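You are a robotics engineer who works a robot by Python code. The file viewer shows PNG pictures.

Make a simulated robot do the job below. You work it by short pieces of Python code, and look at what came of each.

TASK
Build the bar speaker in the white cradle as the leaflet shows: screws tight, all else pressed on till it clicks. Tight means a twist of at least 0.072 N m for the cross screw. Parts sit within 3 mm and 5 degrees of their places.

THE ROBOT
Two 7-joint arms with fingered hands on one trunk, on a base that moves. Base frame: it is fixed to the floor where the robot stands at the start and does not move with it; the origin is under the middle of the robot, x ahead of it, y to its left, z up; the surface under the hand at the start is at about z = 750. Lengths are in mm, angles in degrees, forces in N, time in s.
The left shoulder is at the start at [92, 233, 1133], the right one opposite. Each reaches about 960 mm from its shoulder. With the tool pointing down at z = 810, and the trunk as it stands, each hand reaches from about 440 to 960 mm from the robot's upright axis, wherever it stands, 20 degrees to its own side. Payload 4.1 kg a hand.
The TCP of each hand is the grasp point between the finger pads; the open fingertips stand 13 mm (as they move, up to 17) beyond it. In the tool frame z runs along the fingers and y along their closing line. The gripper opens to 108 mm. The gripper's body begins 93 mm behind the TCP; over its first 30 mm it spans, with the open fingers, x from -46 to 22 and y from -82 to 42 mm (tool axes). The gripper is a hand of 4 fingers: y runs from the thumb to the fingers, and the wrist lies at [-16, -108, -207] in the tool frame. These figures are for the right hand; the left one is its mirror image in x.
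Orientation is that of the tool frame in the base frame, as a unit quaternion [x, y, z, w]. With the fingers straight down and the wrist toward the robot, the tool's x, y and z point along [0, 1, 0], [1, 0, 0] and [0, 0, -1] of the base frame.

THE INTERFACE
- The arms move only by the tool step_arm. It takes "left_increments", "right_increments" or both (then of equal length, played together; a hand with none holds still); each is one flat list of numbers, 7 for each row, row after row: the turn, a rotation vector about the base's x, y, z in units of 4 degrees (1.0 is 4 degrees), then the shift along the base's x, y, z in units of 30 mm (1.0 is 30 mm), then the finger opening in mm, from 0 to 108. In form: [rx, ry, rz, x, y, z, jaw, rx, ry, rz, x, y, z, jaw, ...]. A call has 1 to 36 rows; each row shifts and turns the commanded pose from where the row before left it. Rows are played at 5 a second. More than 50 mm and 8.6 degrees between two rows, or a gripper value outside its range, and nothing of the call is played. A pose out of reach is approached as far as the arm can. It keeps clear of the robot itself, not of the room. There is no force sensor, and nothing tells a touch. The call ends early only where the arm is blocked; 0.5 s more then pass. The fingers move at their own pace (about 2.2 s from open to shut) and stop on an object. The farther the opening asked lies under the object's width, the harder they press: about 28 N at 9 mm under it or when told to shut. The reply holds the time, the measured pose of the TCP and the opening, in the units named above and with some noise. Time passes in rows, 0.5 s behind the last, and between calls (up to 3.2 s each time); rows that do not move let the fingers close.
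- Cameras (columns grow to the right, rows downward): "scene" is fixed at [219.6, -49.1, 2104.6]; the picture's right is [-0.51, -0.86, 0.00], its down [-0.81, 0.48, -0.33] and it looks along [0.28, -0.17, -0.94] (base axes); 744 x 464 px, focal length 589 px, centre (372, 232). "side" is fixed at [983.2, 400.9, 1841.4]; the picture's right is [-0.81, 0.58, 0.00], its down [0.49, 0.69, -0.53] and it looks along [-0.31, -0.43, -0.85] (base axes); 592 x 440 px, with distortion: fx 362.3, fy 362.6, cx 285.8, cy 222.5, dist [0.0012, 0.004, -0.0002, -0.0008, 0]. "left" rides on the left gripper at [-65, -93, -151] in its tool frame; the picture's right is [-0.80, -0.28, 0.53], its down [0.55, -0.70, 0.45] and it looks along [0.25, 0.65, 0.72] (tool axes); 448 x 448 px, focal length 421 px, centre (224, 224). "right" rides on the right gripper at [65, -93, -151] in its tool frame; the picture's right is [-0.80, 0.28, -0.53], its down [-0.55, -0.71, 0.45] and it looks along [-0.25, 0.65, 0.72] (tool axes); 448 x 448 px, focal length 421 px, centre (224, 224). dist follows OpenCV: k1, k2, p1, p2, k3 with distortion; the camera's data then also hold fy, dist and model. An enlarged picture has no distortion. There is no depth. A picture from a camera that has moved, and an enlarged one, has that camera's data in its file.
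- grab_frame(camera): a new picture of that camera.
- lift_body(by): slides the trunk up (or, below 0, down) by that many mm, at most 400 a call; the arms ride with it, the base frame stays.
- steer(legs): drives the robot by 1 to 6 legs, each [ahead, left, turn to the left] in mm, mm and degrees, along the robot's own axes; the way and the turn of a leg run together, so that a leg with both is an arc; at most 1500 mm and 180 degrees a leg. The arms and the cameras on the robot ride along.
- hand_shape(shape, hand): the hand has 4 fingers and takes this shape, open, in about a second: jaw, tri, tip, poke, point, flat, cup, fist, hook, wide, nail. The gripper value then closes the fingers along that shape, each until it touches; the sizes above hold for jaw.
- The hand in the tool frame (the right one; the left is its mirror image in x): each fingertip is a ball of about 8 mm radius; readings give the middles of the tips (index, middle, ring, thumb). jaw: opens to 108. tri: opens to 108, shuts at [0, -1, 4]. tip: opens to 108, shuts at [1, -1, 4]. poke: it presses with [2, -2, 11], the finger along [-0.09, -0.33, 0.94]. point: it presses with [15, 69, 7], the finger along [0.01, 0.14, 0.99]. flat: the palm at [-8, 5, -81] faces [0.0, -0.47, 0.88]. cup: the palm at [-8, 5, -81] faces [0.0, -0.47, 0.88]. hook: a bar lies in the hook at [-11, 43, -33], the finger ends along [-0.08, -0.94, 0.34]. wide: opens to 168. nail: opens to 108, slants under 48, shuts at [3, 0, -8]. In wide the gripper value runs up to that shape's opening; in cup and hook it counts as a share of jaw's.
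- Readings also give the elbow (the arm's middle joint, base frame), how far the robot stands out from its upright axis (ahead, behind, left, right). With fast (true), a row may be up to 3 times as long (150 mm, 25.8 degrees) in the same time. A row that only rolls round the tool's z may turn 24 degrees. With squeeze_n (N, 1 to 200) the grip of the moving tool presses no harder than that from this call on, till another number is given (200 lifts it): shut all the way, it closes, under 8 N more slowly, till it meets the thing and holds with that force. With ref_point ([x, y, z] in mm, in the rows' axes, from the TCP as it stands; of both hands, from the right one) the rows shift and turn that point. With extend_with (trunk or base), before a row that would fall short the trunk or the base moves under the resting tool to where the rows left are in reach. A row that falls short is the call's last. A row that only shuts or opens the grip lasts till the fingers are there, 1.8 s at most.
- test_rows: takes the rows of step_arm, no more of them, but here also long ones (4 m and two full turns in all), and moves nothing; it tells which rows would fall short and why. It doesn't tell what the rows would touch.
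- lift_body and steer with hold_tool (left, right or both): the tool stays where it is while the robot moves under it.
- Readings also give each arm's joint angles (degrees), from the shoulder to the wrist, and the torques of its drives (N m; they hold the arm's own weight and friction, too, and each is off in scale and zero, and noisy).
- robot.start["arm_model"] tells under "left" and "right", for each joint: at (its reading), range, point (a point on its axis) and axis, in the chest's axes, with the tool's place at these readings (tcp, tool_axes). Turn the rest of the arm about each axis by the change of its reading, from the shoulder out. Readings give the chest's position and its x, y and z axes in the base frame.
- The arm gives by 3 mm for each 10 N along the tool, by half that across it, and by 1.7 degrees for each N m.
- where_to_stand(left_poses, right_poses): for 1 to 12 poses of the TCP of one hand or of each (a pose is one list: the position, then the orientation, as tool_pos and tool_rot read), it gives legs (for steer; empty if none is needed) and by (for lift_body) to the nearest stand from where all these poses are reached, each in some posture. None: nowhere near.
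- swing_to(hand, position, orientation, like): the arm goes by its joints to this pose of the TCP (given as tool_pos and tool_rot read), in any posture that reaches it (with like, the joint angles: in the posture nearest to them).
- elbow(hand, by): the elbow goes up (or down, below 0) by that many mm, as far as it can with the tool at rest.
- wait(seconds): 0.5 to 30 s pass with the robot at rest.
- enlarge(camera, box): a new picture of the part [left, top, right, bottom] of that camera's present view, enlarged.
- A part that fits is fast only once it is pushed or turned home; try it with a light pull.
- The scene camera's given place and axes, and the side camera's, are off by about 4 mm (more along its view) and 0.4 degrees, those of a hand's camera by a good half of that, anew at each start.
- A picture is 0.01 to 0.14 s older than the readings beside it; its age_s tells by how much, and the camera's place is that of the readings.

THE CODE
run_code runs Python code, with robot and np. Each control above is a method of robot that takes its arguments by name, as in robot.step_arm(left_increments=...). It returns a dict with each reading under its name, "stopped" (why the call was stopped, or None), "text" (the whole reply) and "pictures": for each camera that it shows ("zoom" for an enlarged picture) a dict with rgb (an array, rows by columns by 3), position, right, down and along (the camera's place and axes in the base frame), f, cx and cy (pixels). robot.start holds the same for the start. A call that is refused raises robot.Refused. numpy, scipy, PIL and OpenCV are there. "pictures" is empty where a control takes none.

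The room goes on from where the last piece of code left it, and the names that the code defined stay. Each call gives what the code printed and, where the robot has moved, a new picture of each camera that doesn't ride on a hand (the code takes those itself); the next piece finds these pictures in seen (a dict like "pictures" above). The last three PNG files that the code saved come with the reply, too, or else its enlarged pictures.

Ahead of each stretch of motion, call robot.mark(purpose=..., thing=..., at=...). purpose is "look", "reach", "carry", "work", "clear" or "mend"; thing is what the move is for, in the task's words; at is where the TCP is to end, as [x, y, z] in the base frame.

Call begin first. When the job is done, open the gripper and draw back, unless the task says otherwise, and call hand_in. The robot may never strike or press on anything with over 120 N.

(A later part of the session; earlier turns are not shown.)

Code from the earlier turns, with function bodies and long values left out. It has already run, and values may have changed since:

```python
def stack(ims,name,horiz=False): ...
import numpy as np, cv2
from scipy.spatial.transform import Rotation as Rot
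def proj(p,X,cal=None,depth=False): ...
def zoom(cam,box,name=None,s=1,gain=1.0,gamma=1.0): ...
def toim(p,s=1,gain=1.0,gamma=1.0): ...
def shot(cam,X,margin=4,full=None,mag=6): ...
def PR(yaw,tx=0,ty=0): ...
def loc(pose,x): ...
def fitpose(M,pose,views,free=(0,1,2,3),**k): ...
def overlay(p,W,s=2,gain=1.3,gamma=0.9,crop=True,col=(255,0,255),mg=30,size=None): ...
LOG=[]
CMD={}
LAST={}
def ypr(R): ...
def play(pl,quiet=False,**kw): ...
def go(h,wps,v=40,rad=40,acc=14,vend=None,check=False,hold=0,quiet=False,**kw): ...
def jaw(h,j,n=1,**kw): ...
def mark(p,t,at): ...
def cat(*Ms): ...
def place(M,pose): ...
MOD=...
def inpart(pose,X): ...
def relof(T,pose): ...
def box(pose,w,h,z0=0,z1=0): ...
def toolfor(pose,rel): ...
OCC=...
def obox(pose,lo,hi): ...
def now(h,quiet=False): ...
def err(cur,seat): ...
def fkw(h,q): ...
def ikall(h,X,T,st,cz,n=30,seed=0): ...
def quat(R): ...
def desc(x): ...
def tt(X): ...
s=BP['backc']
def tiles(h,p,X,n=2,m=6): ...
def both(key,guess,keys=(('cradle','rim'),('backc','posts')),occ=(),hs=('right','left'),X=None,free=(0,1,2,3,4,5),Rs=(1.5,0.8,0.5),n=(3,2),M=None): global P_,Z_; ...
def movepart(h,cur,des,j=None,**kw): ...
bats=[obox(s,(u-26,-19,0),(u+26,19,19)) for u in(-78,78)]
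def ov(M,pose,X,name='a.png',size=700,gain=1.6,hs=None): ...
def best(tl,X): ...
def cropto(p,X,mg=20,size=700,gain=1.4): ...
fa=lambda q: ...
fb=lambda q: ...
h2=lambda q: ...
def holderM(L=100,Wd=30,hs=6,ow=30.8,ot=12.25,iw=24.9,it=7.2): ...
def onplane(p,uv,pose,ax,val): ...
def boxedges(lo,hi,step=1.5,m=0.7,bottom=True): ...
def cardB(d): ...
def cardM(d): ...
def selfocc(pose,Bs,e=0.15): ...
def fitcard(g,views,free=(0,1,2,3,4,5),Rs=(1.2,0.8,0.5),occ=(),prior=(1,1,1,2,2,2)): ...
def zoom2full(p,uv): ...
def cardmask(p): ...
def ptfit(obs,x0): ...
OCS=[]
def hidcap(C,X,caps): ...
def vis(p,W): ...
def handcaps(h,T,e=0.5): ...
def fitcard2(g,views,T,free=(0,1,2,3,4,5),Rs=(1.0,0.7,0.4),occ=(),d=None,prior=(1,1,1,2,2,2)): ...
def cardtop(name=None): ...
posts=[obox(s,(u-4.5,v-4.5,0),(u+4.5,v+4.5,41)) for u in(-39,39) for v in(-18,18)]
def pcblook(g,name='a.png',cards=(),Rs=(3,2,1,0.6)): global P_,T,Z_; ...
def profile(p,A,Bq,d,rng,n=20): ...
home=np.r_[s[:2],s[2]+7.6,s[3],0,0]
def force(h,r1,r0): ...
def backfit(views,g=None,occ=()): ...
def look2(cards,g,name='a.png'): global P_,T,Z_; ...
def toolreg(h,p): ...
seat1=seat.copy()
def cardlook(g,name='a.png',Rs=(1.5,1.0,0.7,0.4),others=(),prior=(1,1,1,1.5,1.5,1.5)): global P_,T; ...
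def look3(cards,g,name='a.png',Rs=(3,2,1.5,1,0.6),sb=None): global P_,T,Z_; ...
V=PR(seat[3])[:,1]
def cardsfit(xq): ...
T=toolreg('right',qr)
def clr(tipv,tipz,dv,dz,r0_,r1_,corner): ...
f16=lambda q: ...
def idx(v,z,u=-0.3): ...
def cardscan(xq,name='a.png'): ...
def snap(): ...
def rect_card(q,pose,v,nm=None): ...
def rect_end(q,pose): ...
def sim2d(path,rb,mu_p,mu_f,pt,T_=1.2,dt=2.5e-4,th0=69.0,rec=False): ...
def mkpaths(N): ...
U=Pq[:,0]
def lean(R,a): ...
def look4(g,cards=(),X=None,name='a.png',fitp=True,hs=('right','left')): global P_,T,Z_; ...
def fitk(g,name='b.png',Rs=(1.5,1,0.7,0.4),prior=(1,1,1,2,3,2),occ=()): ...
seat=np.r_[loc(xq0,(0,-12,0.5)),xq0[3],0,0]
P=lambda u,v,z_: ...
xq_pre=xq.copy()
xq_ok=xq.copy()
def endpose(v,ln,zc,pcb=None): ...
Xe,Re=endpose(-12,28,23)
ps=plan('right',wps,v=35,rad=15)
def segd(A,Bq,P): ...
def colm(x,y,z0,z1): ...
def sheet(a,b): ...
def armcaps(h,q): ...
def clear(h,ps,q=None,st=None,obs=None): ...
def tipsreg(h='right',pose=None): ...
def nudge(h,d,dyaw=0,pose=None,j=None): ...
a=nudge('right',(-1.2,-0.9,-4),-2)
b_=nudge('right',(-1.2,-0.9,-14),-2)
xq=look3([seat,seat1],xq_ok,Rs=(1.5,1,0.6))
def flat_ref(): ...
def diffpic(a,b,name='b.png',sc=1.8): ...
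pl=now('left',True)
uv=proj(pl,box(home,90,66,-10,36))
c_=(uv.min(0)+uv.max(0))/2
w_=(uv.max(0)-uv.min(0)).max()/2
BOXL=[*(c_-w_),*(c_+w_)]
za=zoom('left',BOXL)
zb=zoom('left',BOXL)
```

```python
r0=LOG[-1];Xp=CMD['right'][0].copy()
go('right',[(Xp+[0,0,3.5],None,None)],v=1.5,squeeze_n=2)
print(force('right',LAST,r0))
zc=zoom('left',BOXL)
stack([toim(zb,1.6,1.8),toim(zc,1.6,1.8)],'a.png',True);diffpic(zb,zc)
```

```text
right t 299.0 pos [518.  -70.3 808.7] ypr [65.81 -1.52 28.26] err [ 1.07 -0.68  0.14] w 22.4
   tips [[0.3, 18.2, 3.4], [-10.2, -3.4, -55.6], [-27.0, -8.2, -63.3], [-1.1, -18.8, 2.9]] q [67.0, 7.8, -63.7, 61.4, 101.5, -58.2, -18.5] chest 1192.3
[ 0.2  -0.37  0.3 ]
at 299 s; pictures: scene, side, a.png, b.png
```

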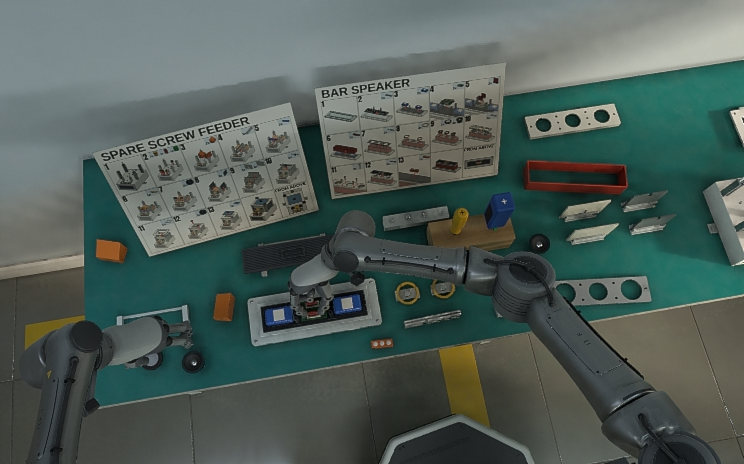

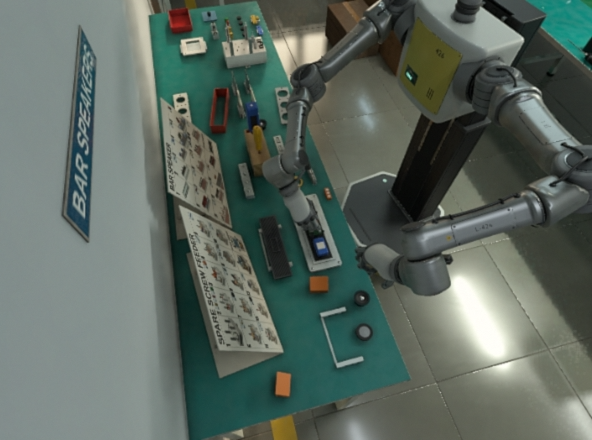

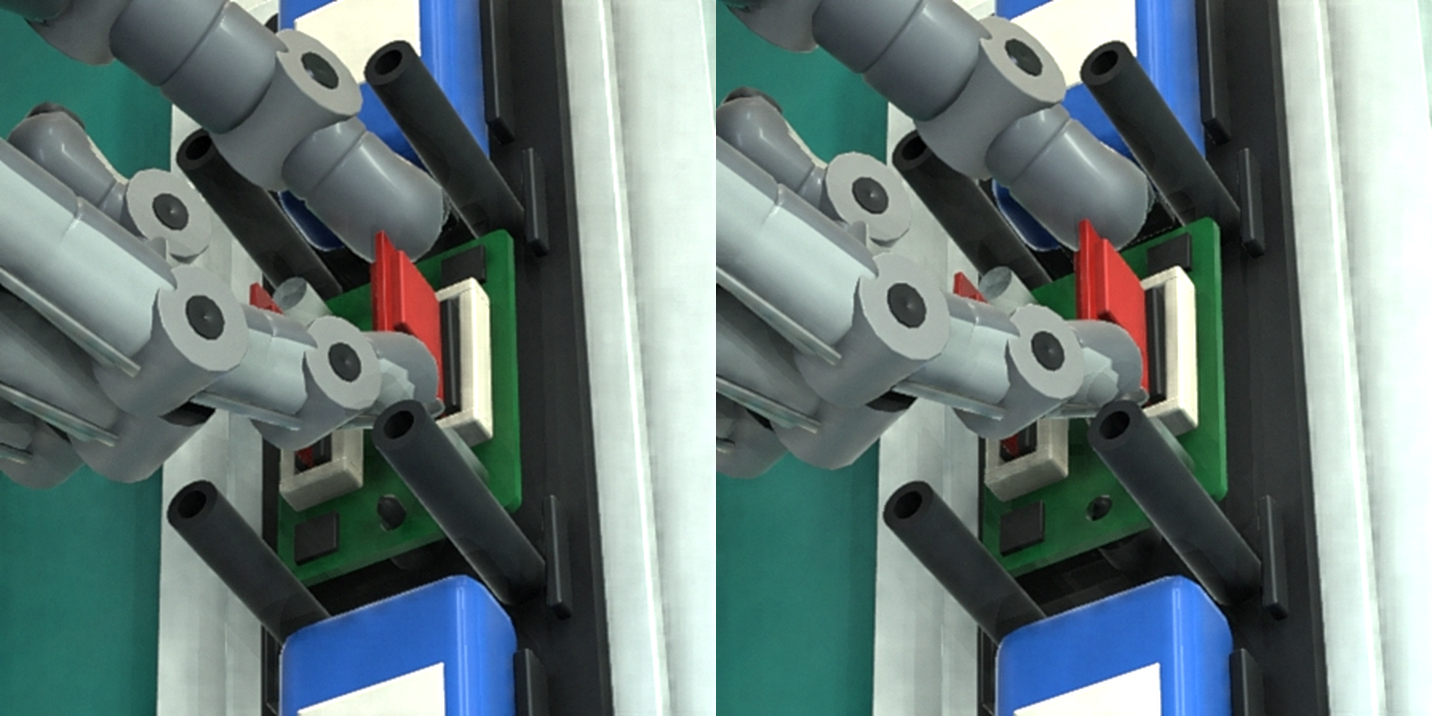

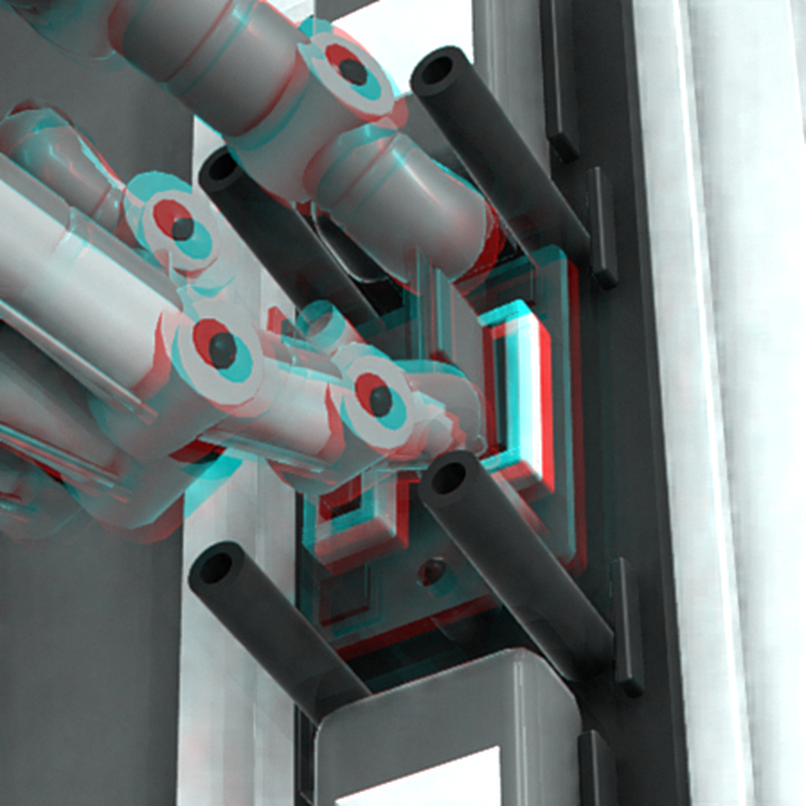

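```python
mark('mend','green PCB',Xp+[0,0,14])
go('right',[(Xp+[0,0,14],None,None)],v=4,squeeze_n=2)
g=xq_ok+[0,0,14,0,0,0]
cs_=[np.r_[loc(g,(0,v,0)),g[3:]] for v in(-12,12)]
xq=look3(cs_,g,Rs=(2,1.5,1,0.6))
```

```text
right t 300.2 pos [518.3 -70.6 817.4] ypr [65.81 -1.52 28.26] err [ 1.37 -0.98 -1.66] w 16.7
   tips [[-0.2, 18.8, 4.7], [-10.2, -3.4, -55.6], [-26.4, -6.3, -63.1], [-1.4, -19.4, 4.2]] q [67.5, 8.5, -63.4, 62.6, 101.5, -58.6, -17.3] chest 1192.3
reg [ 0.01 -0.07  0.04  0.37 -2.38  0.82] 53 / 53
reg [ 0.09 -0.2  -0.07  0.68 -0.64 -0.91] 77 / 79
[525.34 -76.01 791.4  -25.81  -3.36   0.58] inliers [(18, 256, 0.07), (13, 256, 0.24)]
pcb [ 0.47 -0.65 13.34 -4.43 -3.36  0.58]
at 300 s; pictures: scene, side, a.png
```

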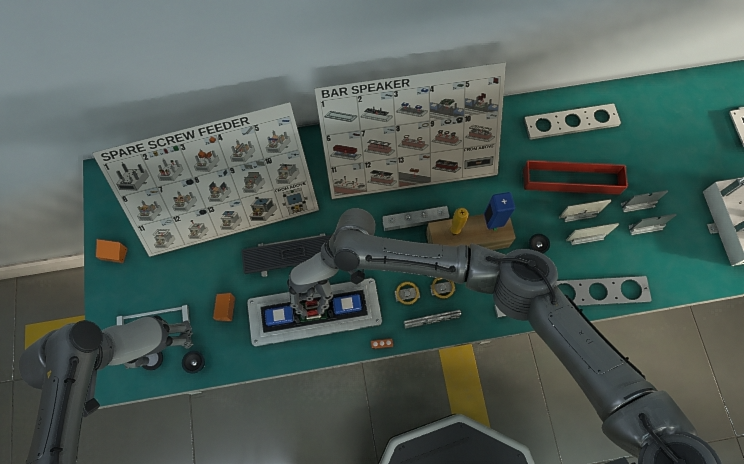

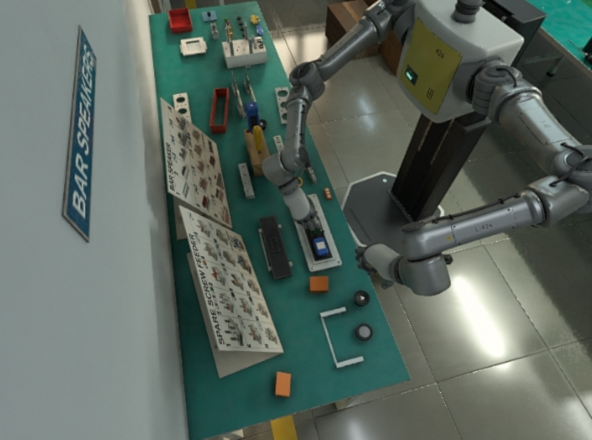

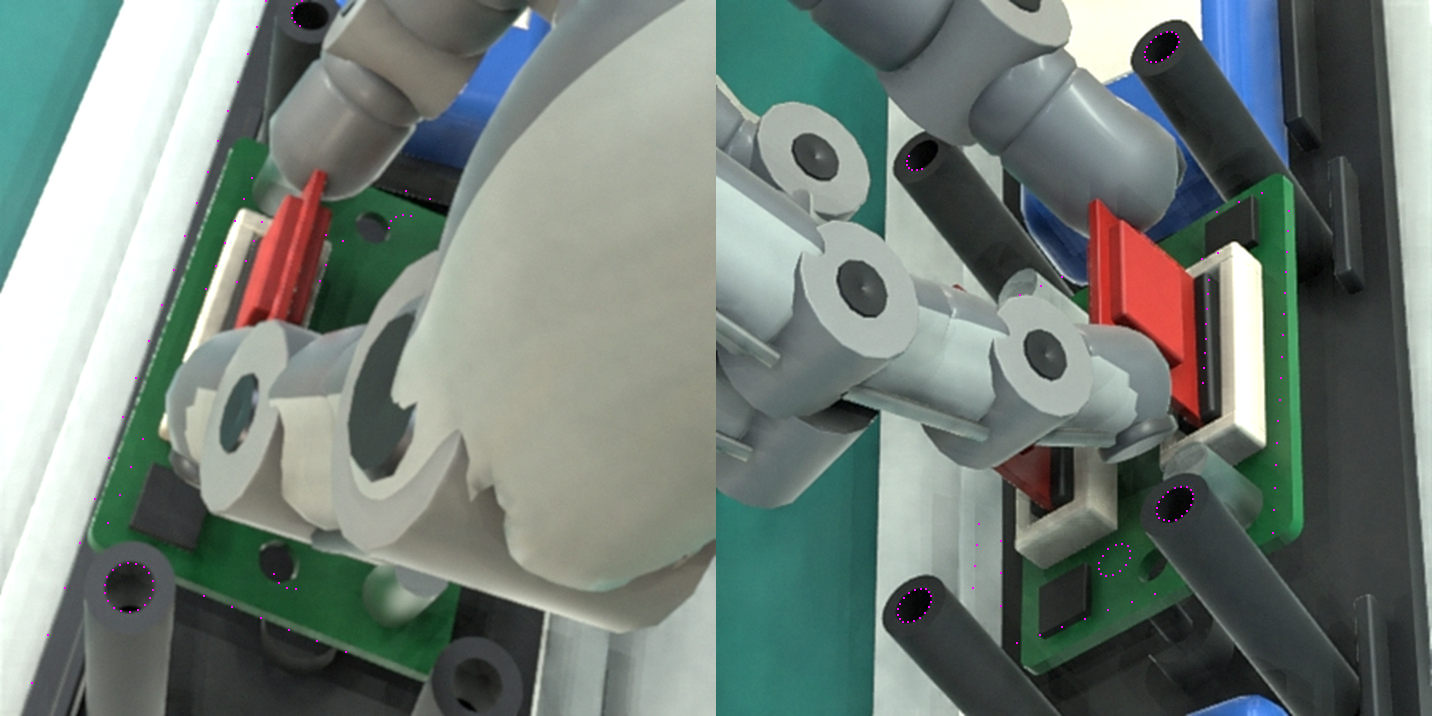

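```python
qr,ql=Z_['q']
pv=loc(g,(0,-12,23))
best_=[]
for a in (-8,-12,-16,-20,-24):
    R=PR(g[3],a,0);g2=np.r_[pv-R@[0,-12,23],g[3],a,0]
    cs_=[np.r_[loc(g2,(0,v,0)),g2[3:]] for v in(-12,12)]
    OCC[:]=[obox(c,(-12,-3,0),(12,3,26.5)) for c in cs_]+bats+posts;OCS[:]=handcaps('right',T,2)
    x=fitpose(MOD['pcb'],g2,[[qr],[ql]],free=range(6),Rs=(2,1.5,1,0.6));best_.append(x);print(a,err(x,home))
```

```text
[522.84 -74.3  789.44 -23.02 -10.65  -1.14] inliers [(39, 256, 0.03), (60, 256, 0.07)]
-8 [ -0.21  -3.6   11.37  -1.64 -10.65  -1.14]
[522.84 -74.31 789.47 -23.03 -10.76  -1.18] inliers [(39, 256, 0.03), (51, 256, 0.06)]
-12 [ -0.2   -3.59  11.4   -1.65 -10.76  -1.18]
[521.41 -73.53 790.33 -21.51 -15.9    1.47] inliers [(28, 256, 0.03), (29, 256, 0.06)]
-16 [ -0.41  -5.21  12.26  -0.12 -15.9    1.47]
[518.02 -71.31 790.2  -22.67 -21.16   0.73] inliers [(16, 256, 0.08), (21, 256, 0.1)]
-20 [ -1.24  -9.17  12.13  -1.28 -21.16   0.73]
[515.98 -70.12 792.17 -22.92 -25.38   1.36] inliers [(17, 256, 0.23), (20, 256, 0.13)]
-24 [ -1.61 -11.51  14.1   -1.53 -25.38   1.36]
at 300 s; pictures: none, as the robot has not moved
```

```python
xq=best_[0];OCC[:]=[];OCS[:]=[]
print(tipsreg(pose=xq))
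Tn=T
rel=relof(T,xq)
des=np.r_[home[:2],home[2]+9,home[3]-0.3,0,0]
for dz in(9,1.5):
    Td=toolfor(np.r_[home[:2],home[2]+dz,home[3]-0.3,0,0],rel);print(Td[0],ypr(Td[1]))
    for c in handcaps('right',Td,0):
        d=min(segd(c[0],c[1],loc(s,np.c_[np.full(20,a),np.full(20,b),np.linspace(0,42,20)])).min() for a in(-39,39) for b in(-18,18))-4.5-c[2]
        if d<6:print('  ',inpart(home,c[0]).round(1),inpart(home,c[1]).round(1),round(d,1))
OCC[:]=[obox(np.r_[loc(xq,(0,v,0)),xq[3:]],(-12,-3,0),(12,3,26.5)) for v in(-12,12)]+posts;OCS[:]=handcaps('right',T,2)
stack([overlay(q,cat(place(MOD['pcb'],xq),place(MOD['card'],np.r_[loc(xq,(0,-12,0.4)),xq[3:]])),s=1.6,crop=False,gain=1.8) for q in(qr,ql)],'a.png',True);OCC[:]=[];OCS[:]=[]
```

```text
[[-18.16 -12.07  23.82]
 [  7.13  15.34  77.08]
 [ 10.38  33.01  79.19]
 [ 20.01 -11.3   22.01]]
[515.48 -72.5  814.47] [67.52 -2.86 17.59]
   [-26.9  -7.4  47.1] [-26.9  -7.4  47.1] 5.0
   [ 19.9 -11.4  31. ] [30.4 -5.1 50.9] 4.5
[515.48 -72.5  806.97] [67.52 -2.86 17.59]
   [-18.2 -12.   25.3] [-26.9  -7.4  39.6] 4.3
   [-26.9  -7.4  39.6] [-26.9  -7.4  39.6] 1.4
   [-26.9  -7.4  39.6] [-39.4  -2.8  69.4] 3.4
   [ 19.9 -11.4  23.5] [30.4 -5.1 43.4] 2.9
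   [30.4 -8.  44.3] [30.4 -2.3 42.5] 1.5
   [30.4 -5.1 43.4] [43.   4.4 78.3] 3.4
at 300 s; pictures: a.png
```

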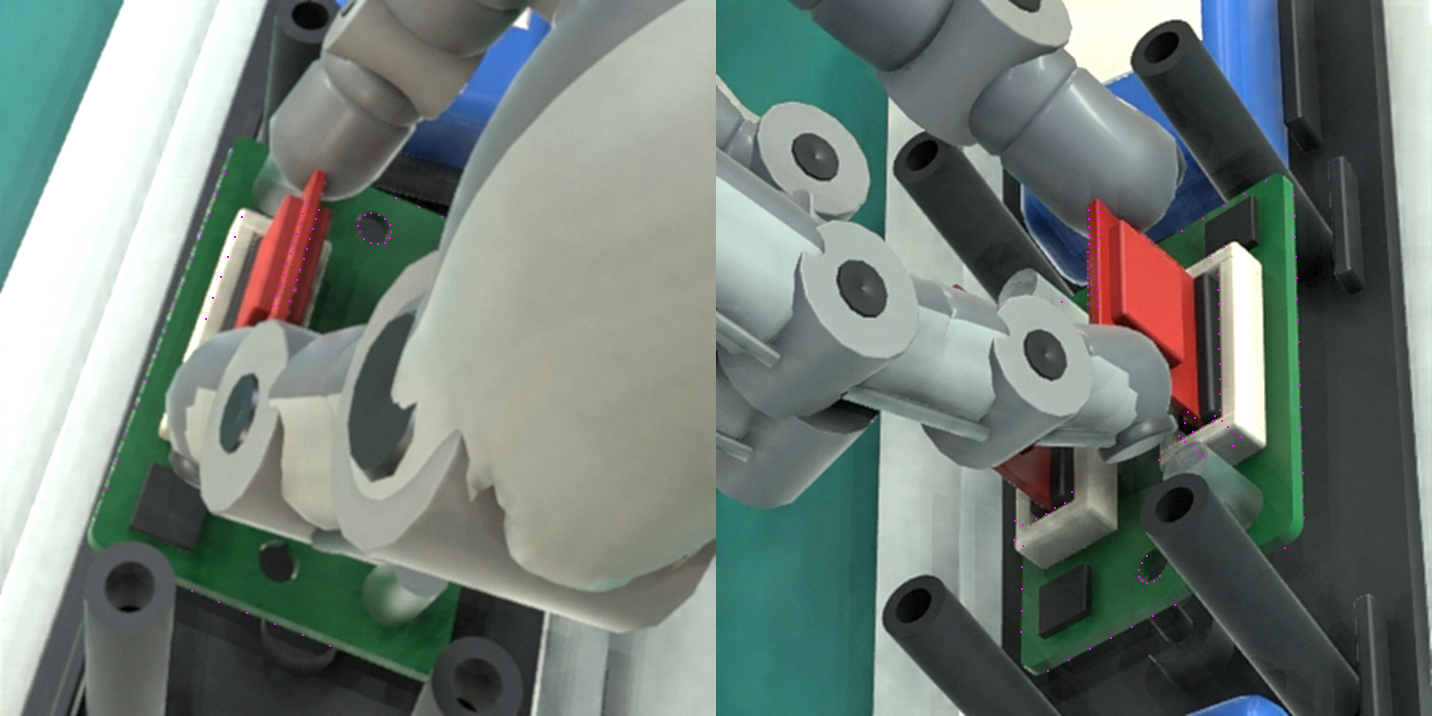

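```python
des=np.r_[home[:2],home[2]+9.5,home[3],-1,0]
wp=movepart('right',xq,des)
go('right',[wp],v=4,squeeze_n=4)
def pcbheld(g,**k):
    cs_=[np.r_[loc(g,(0,v,0)),g[3:]] for v in(-12,12)]
    return look3(cs_,g,Rs=(2,1.5,1,0.6),**k)
xq=pcbheld(des);print(tipsreg(pose=xq))
```

```text
right t 303.8 pos [517.  -71.2 815.7] ypr [67.17 -3.06 18.58] err [ 1.67 -1.14  0.12] w 19.1
   tips [[-0.2, 16.7, 3.3], [-8.9, -4.2, -60.3], [-27.5, -5.9, -68.2], [-1.2, -19.2, 3.1]] q [66.9, 12.1, -67.9, 73.5, 91.7, -51.7, -12.1] chest 1192.3
reg [ 0.02 -0.06 -0.02  1.28 -2.78 -0.04] 36 / 38
reg [ 0.11 -0.14 -0.04  0.56 -1.   -1.11] 78 / 91
[525.16 -75.56 788.04 -20.74  -3.09   2.04] inliers [(27, 256, 0.2), (53, 256, 0.05)]
pcb [ 0.11 -0.98  9.98  0.64 -3.09  2.04]
[[-16.94 -10.81  25.24]
 [  5.98  13.67  83.83]
 [  8.39  33.63  86.49]
 [ 18.97 -10.98  24.43]]
at 304 s; pictures: scene, side, a.png
```

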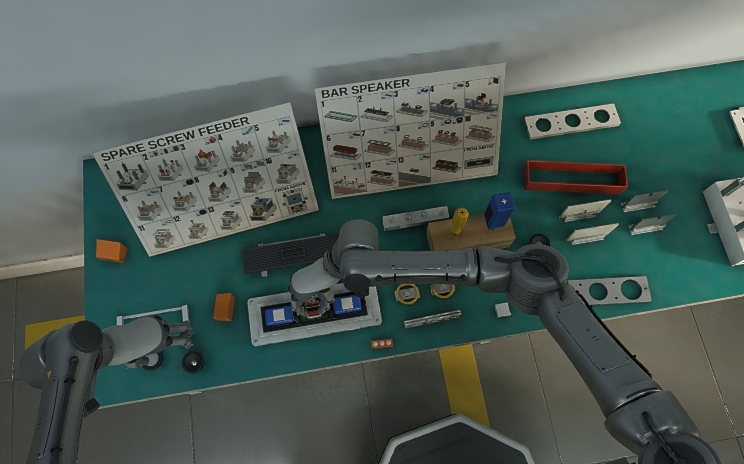

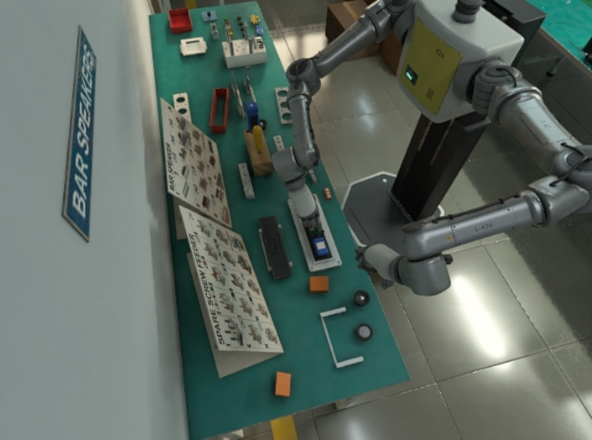

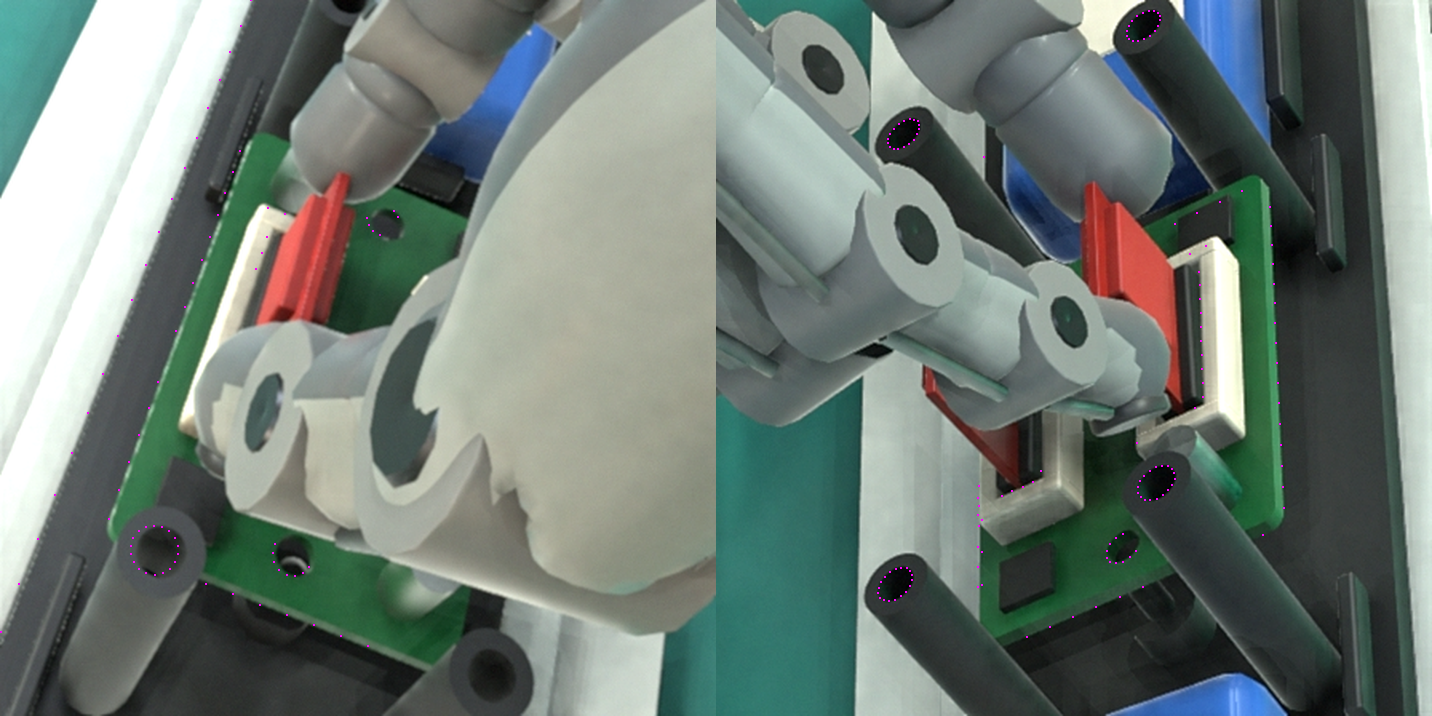

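```python
d1=np.r_[loc(home,(-0.1,0.1,7.5)),home[3]-0.2,-2,0.7];d2=d1-[0,0,3.5,0,0,0]
go('right',[movepart('right',xq,d1),movepart('right',xq,d2)],v=2.5,rad=1,squeeze_n=4)
xq=pcbheld(d2);print(tipsreg(pose=xq))
```

```text
right t 305.5 pos [517.2 -71.  809.5] ypr [66.75 -1.76 17.15] err [ 0.96 -1.67  0.16] w 17.1
   tips [[-0.2, 16.7, 3.3], [-8.9, -4.2, -60.3], [-27.5, -5.9, -68.2], [-1.5, -19.5, 3.8]] q [67.2, 11.6, -69.2, 73.6, 89.5, -51.2, -10.1] chest 1192.3
reg [ 0.05 -0.04  0.02  0.42 -3.47  0.25] 17 / 17
reg [ 0.09 -0.2  -0.11  0.74 -0.79 -0.93] 71 / 73
[526.22 -75.23 782.87 -22.36  -0.47  -0.2 ] inliers [(43, 256, 0.12), (61, 256, 0.07)]
pcb [-0.58 -0.11  4.8  -0.97 -0.47 -0.2 ]
[[-16.32 -11.55  25.56]
 [  7.03  14.75  83.19]
 [  9.09  34.81  85.34]
 [ 19.84 -10.97  23.42]]
at 306 s; pictures: scene, side, a.png
```

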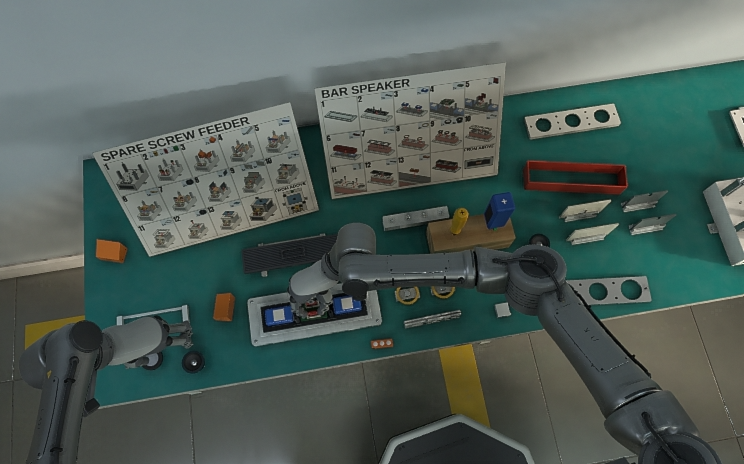

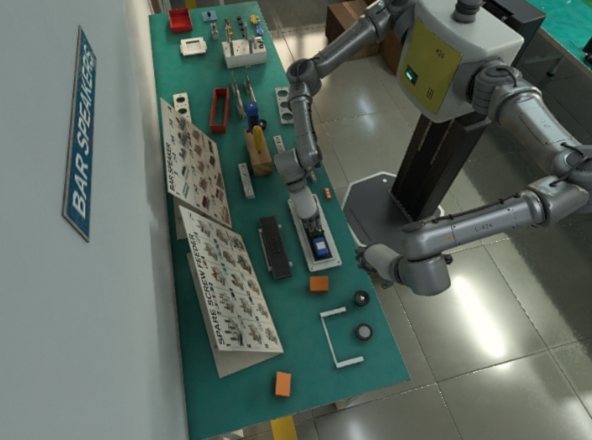

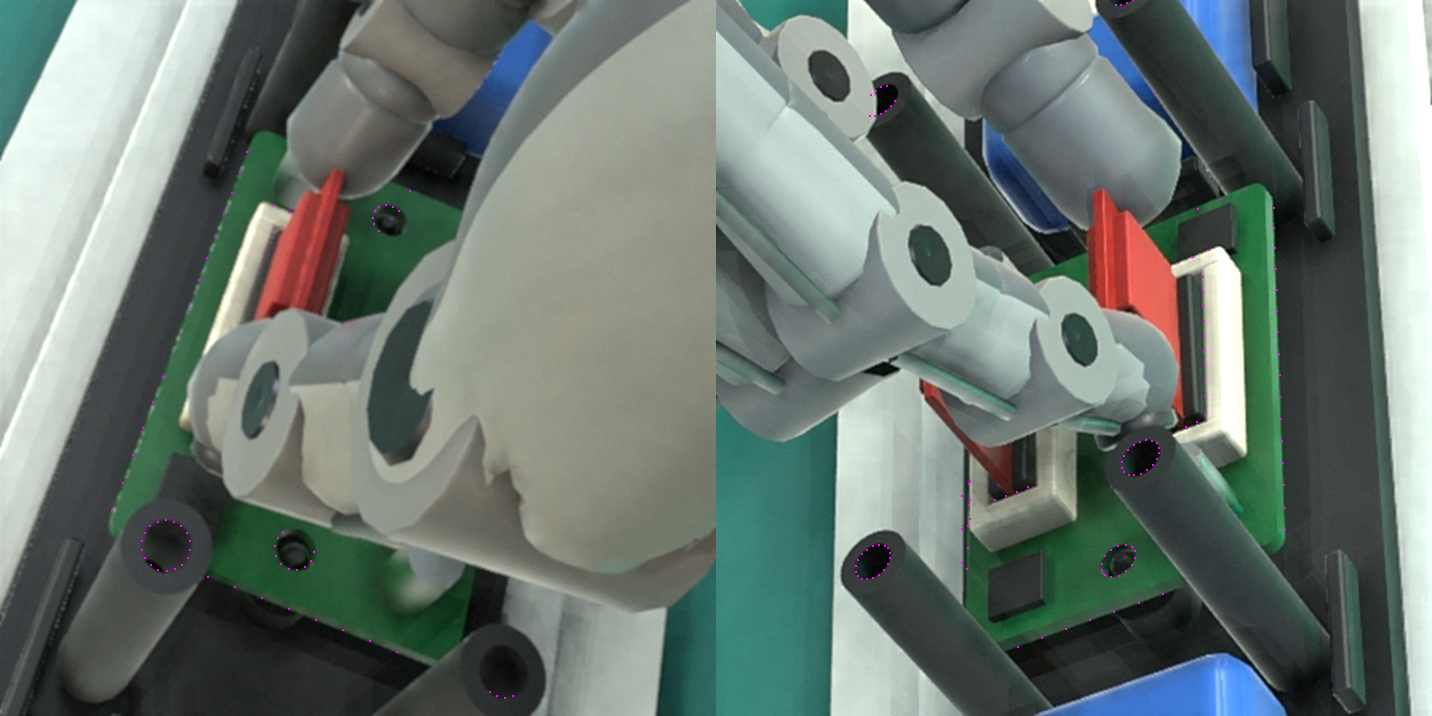

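```python
print(err(xq_pre,home))
r0=LOG[-1];Xp=CMD['right'][0].copy()
go('right',[(Xp+0.3*U+[0,0,-6],None,None)],v=2,squeeze_n=5)
print(force('right',LAST,r0))
xq=pcbheld(np.r_[xq[:2],home[2]+0.8,xq[3:]]);print(tipsreg(pose=xq))
```

```text
[-0.44 -0.03  1.26 -1.36  0.42 -0.31]
right t 306.8 pos [517.7 -68.7 805.1] ypr [66.75 -1.76 17.15] err [1.57 0.91 1.76] w 16.1
   tips [[0.4, 16.7, 4.4], [-8.9, -3.0, -60.1], [-27.0, -6.0, -69.0], [-1.5, -19.5, 3.8]] q [66.8, 11.3, -69.2, 72.9, 89.5, -51.0, -10.8] chest 1192.3
[-0.66  0.34 -3.35]
reg [ 0.03 -0.01  0.06  0.4  -3.33  0.94] 18 / 18
reg [ 0.06 -0.21 -0.14  0.74 -0.39 -0.86] 62 / 64
[526.48 -75.58 778.91 -22.16   0.5   -0.17] inliers [(39, 256, 0.07), (52, 256, 0.07)]
pcb [-0.35  0.25  0.84 -0.78  0.5  -0.17]
[[-16.55 -12.    22.85]
 [  5.62  16.09  80.77]
 [  9.09  35.98  83.64]
 [ 19.66 -10.67  21.63]]
at 307 s; pictures: scene, side, a.png
```

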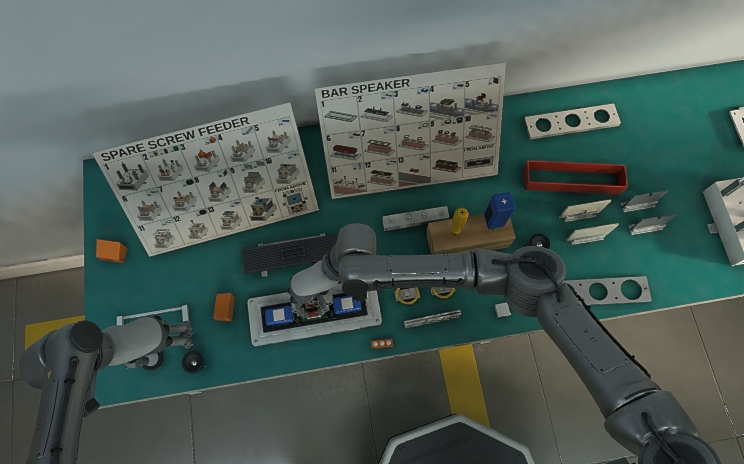

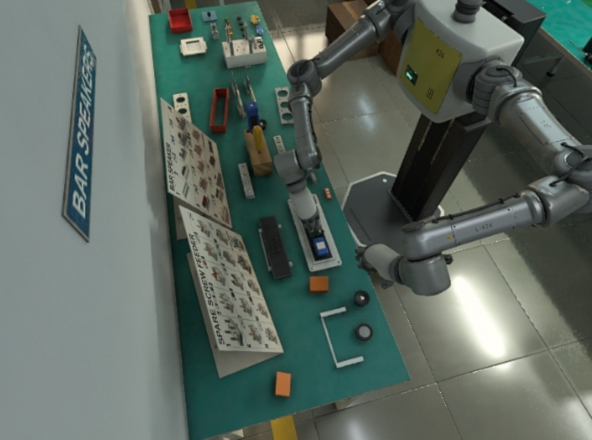

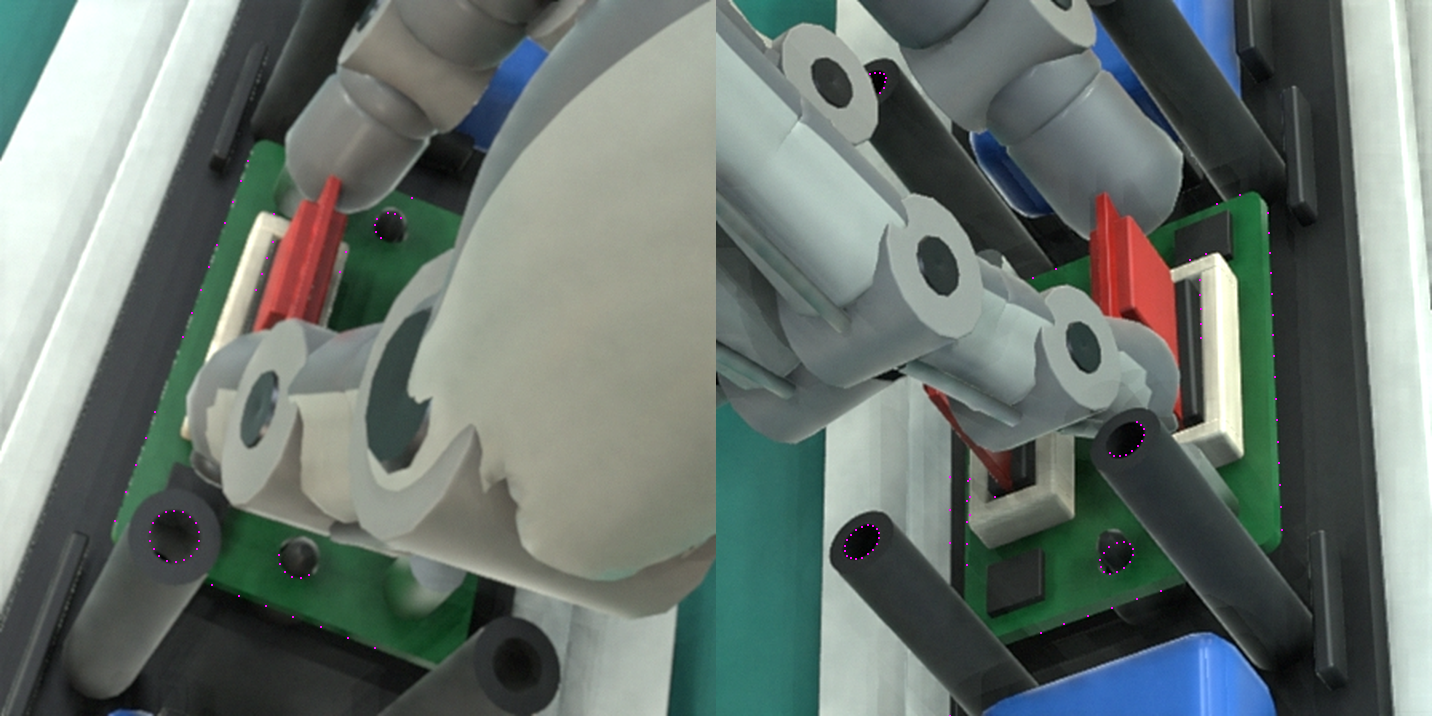

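```python
za=zoom('left',BOXL)
go('right',[(CMD['right'][0]+[0,0,-2.5],None,None)],v=1.5,squeeze_n=7.5)
print(force('right',LAST,r0))
xq=pcbheld(np.r_[xq[:2],home[2]+0.4,xq[3:]]);print(tipsreg(pose=xq))
zb=zoom('left',BOXL);diffpic(za,zb)
```

```text
right t 307.7 pos [518.2 -70.2 802.4] ypr [66.75 -1.76 17.15] err [ 2.07 -0.59  1.56] w 18.4
   tips [[0.1, 16.4, 3.6], [-9.3, -2.7, -63.3], [-26.9, -5.1, -70.5], [-1.1, -18.8, 3.5]] q [66.7, 11.2, -69.2, 72.6, 89.6, -51.0, -11.1] chest 1193.0
[-0.71  0.87 -4.96]
reg [ 0.02 -0.01  0.01 -0.37 -3.34 -0.66] 21 / 21
reg [ 0.07 -0.2  -0.12  0.73 -0.44 -0.83] 67 / 69
[526.49 -75.58 778.02 -22.06   1.69  -0.22] inliers [(41, 256, 0.09), (53, 256, 0.07)]
pcb [-0.35  0.27 -0.05 -0.67  1.69 -0.22]
[[-16.39 -11.09  22.34]
 [  5.43  19.12  81.84]
 [  8.25  38.05  82.84]
 [ 18.8  -10.65  20.82]]
at 308 s; pictures: scene, side, a.png, b.png
```

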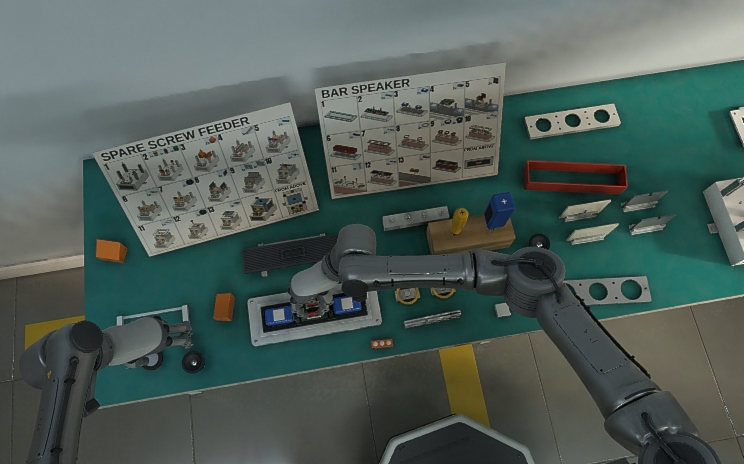

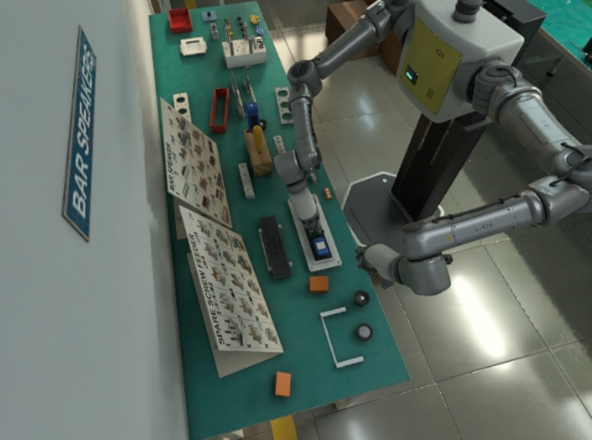

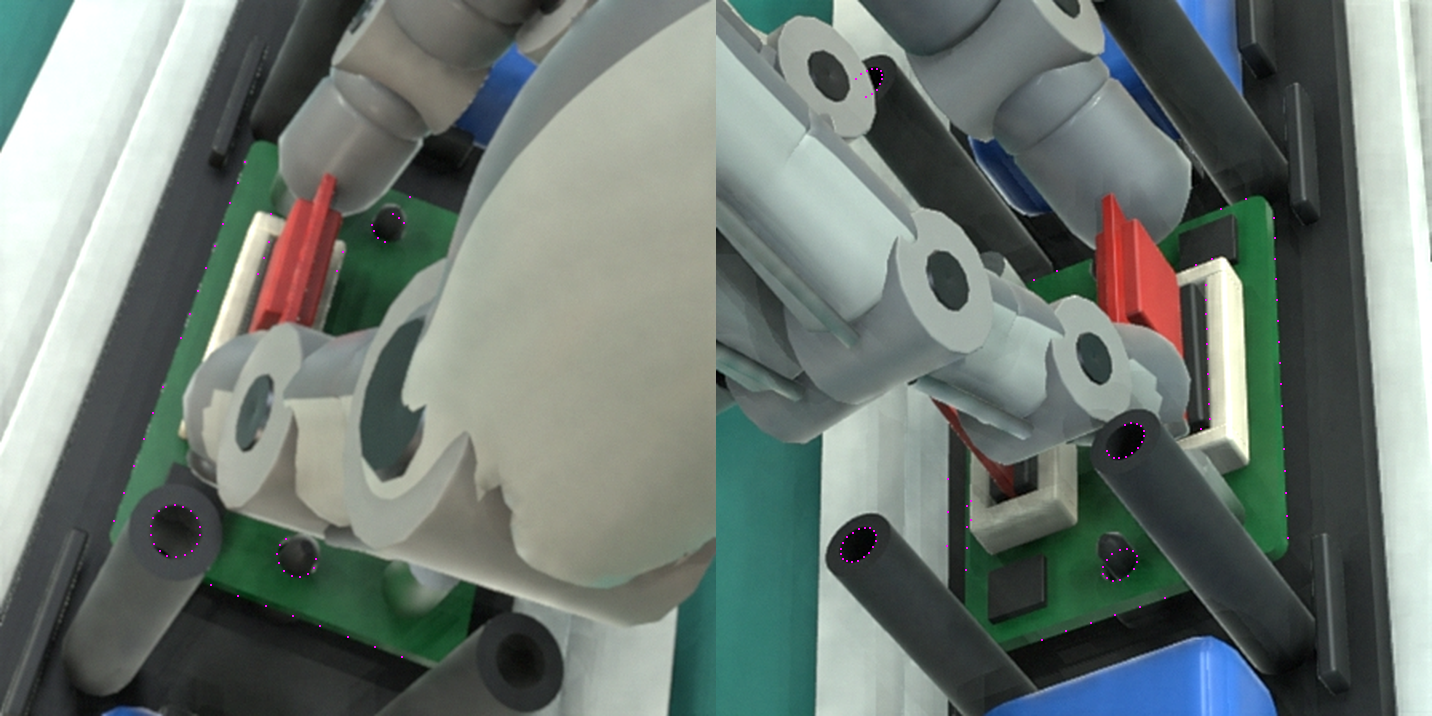

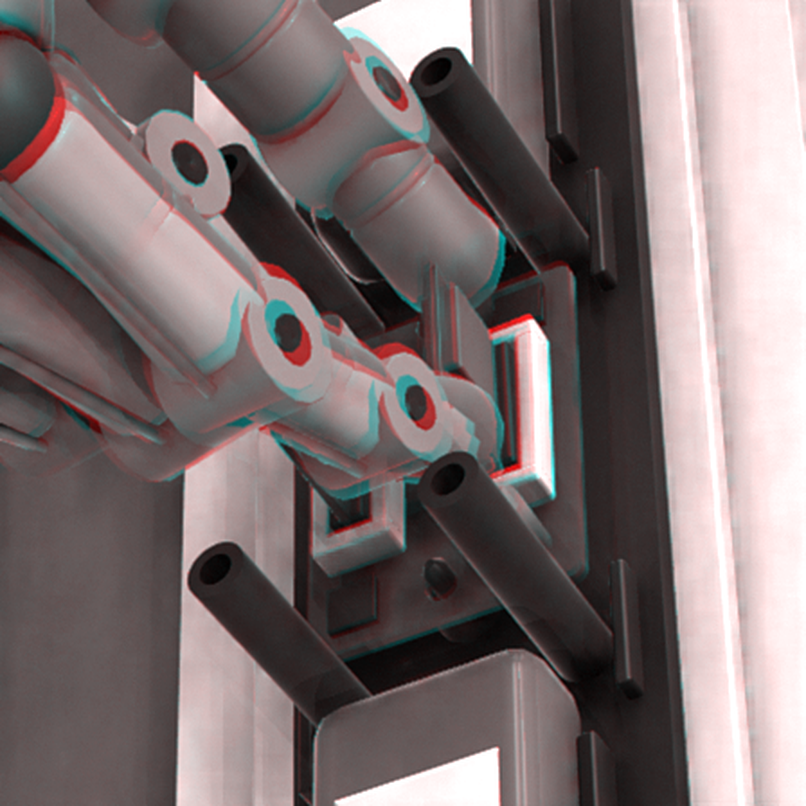

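```python
mark('work','green PCB',CMD['right'][0]+[0,0,5])
go('right',[(CMD['right'][0]+[0,0,5.5]+0.3*V,None,None)],v=1.5,squeeze_n=4)
print(force('right',LAST,r0))
zc=zoom('left',BOXL);diffpic(zb,zc)
stack([toim(zb,1.6,1.8),toim(zc,1.6,1.8)],'a.png',True)
```

```text
right t 309.1 pos [518.1 -70.3 807. ] ypr [66.75 -1.76 17.15] err [ 1.69 -0.58  0.66] w 17.0
   tips [[0.8, 17.1, 4.8], [-8.6, -3.2, -60.6], [-27.3, -5.0, -67.6], [-0.9, -19.1, 3.3]] q [67.4, 11.6, -69.9, 72.9, 90.4, -50.5, -10.8] chest 1193.6
[ 0.21 -0.12  0.21]
at 309 s; pictures: scene, side, b.png, a.png
```

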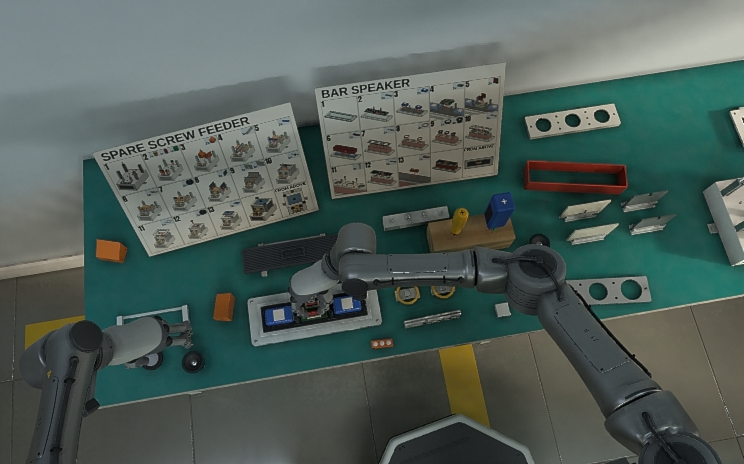

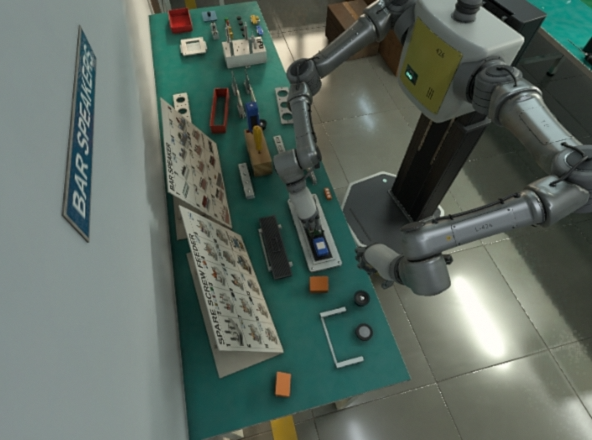

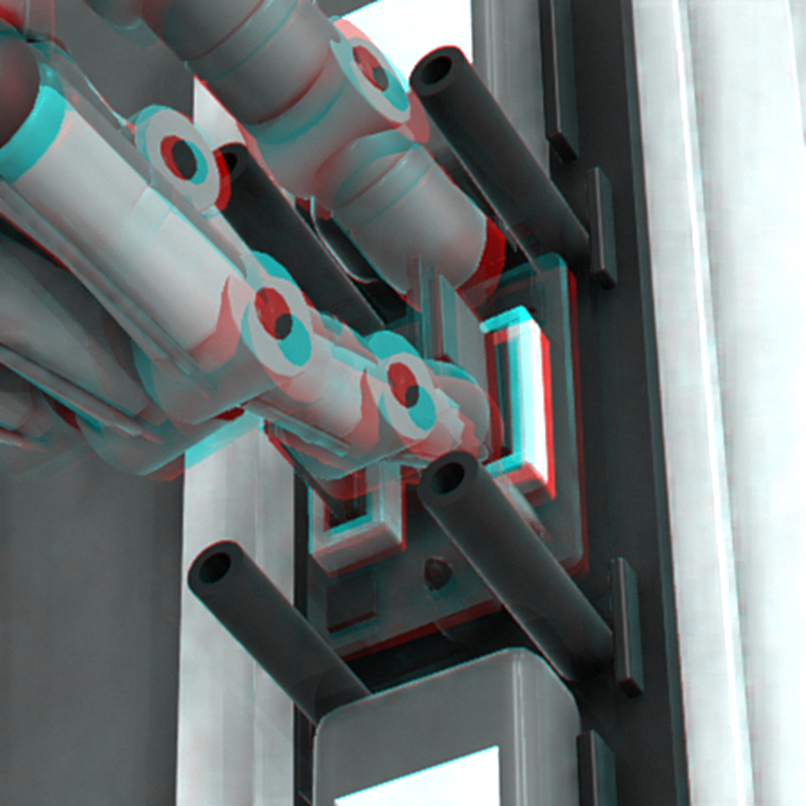

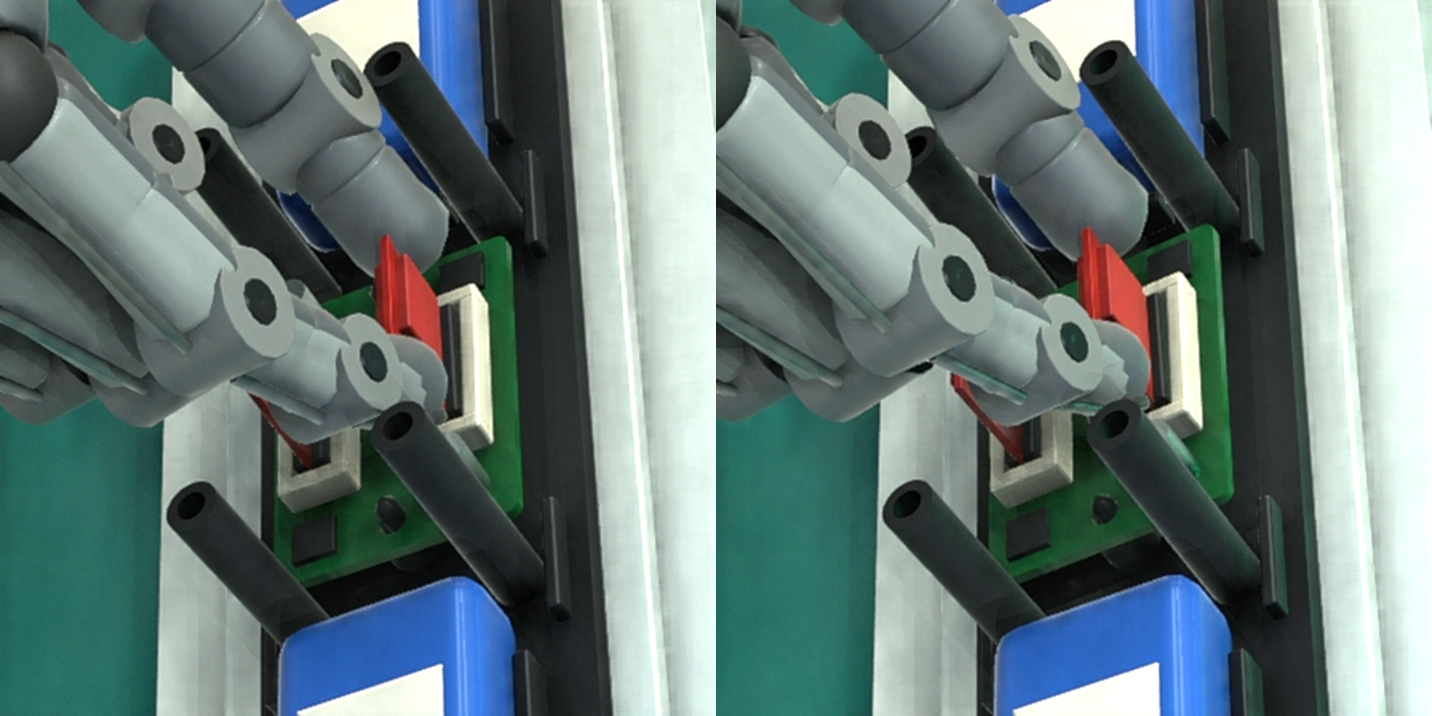

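```python
xq=pcbheld(np.r_[xq[:2],home[2]+2.3,xq[3],0,0]);print(tipsreg(pose=xq))
r0=LOG[-1];Xq=CMD['right'][0].copy();print(Xq-Xp)
```

```text
reg [ 0.17 -0.06 -0.    0.41 -2.72  0.28] 19 / 19
reg [ 0.1  -0.19 -0.1   0.59 -0.86 -1.  ] 67 / 69
[526.4  -75.5  779.98 -21.11  -1.12   0.29] inliers [(47, 256, 0.05), (52, 256, 0.09)]
pcb [-0.39  0.16  1.91  0.28 -1.12  0.29]
[[-17.21 -11.68  22.68]
 [  5.89  14.68  82.25]
 [  8.45  34.51  83.73]
 [ 19.05 -10.93  22.53]]
[ 0.17 -0.39 -3.  ]
at 309 s; pictures: a.png
```

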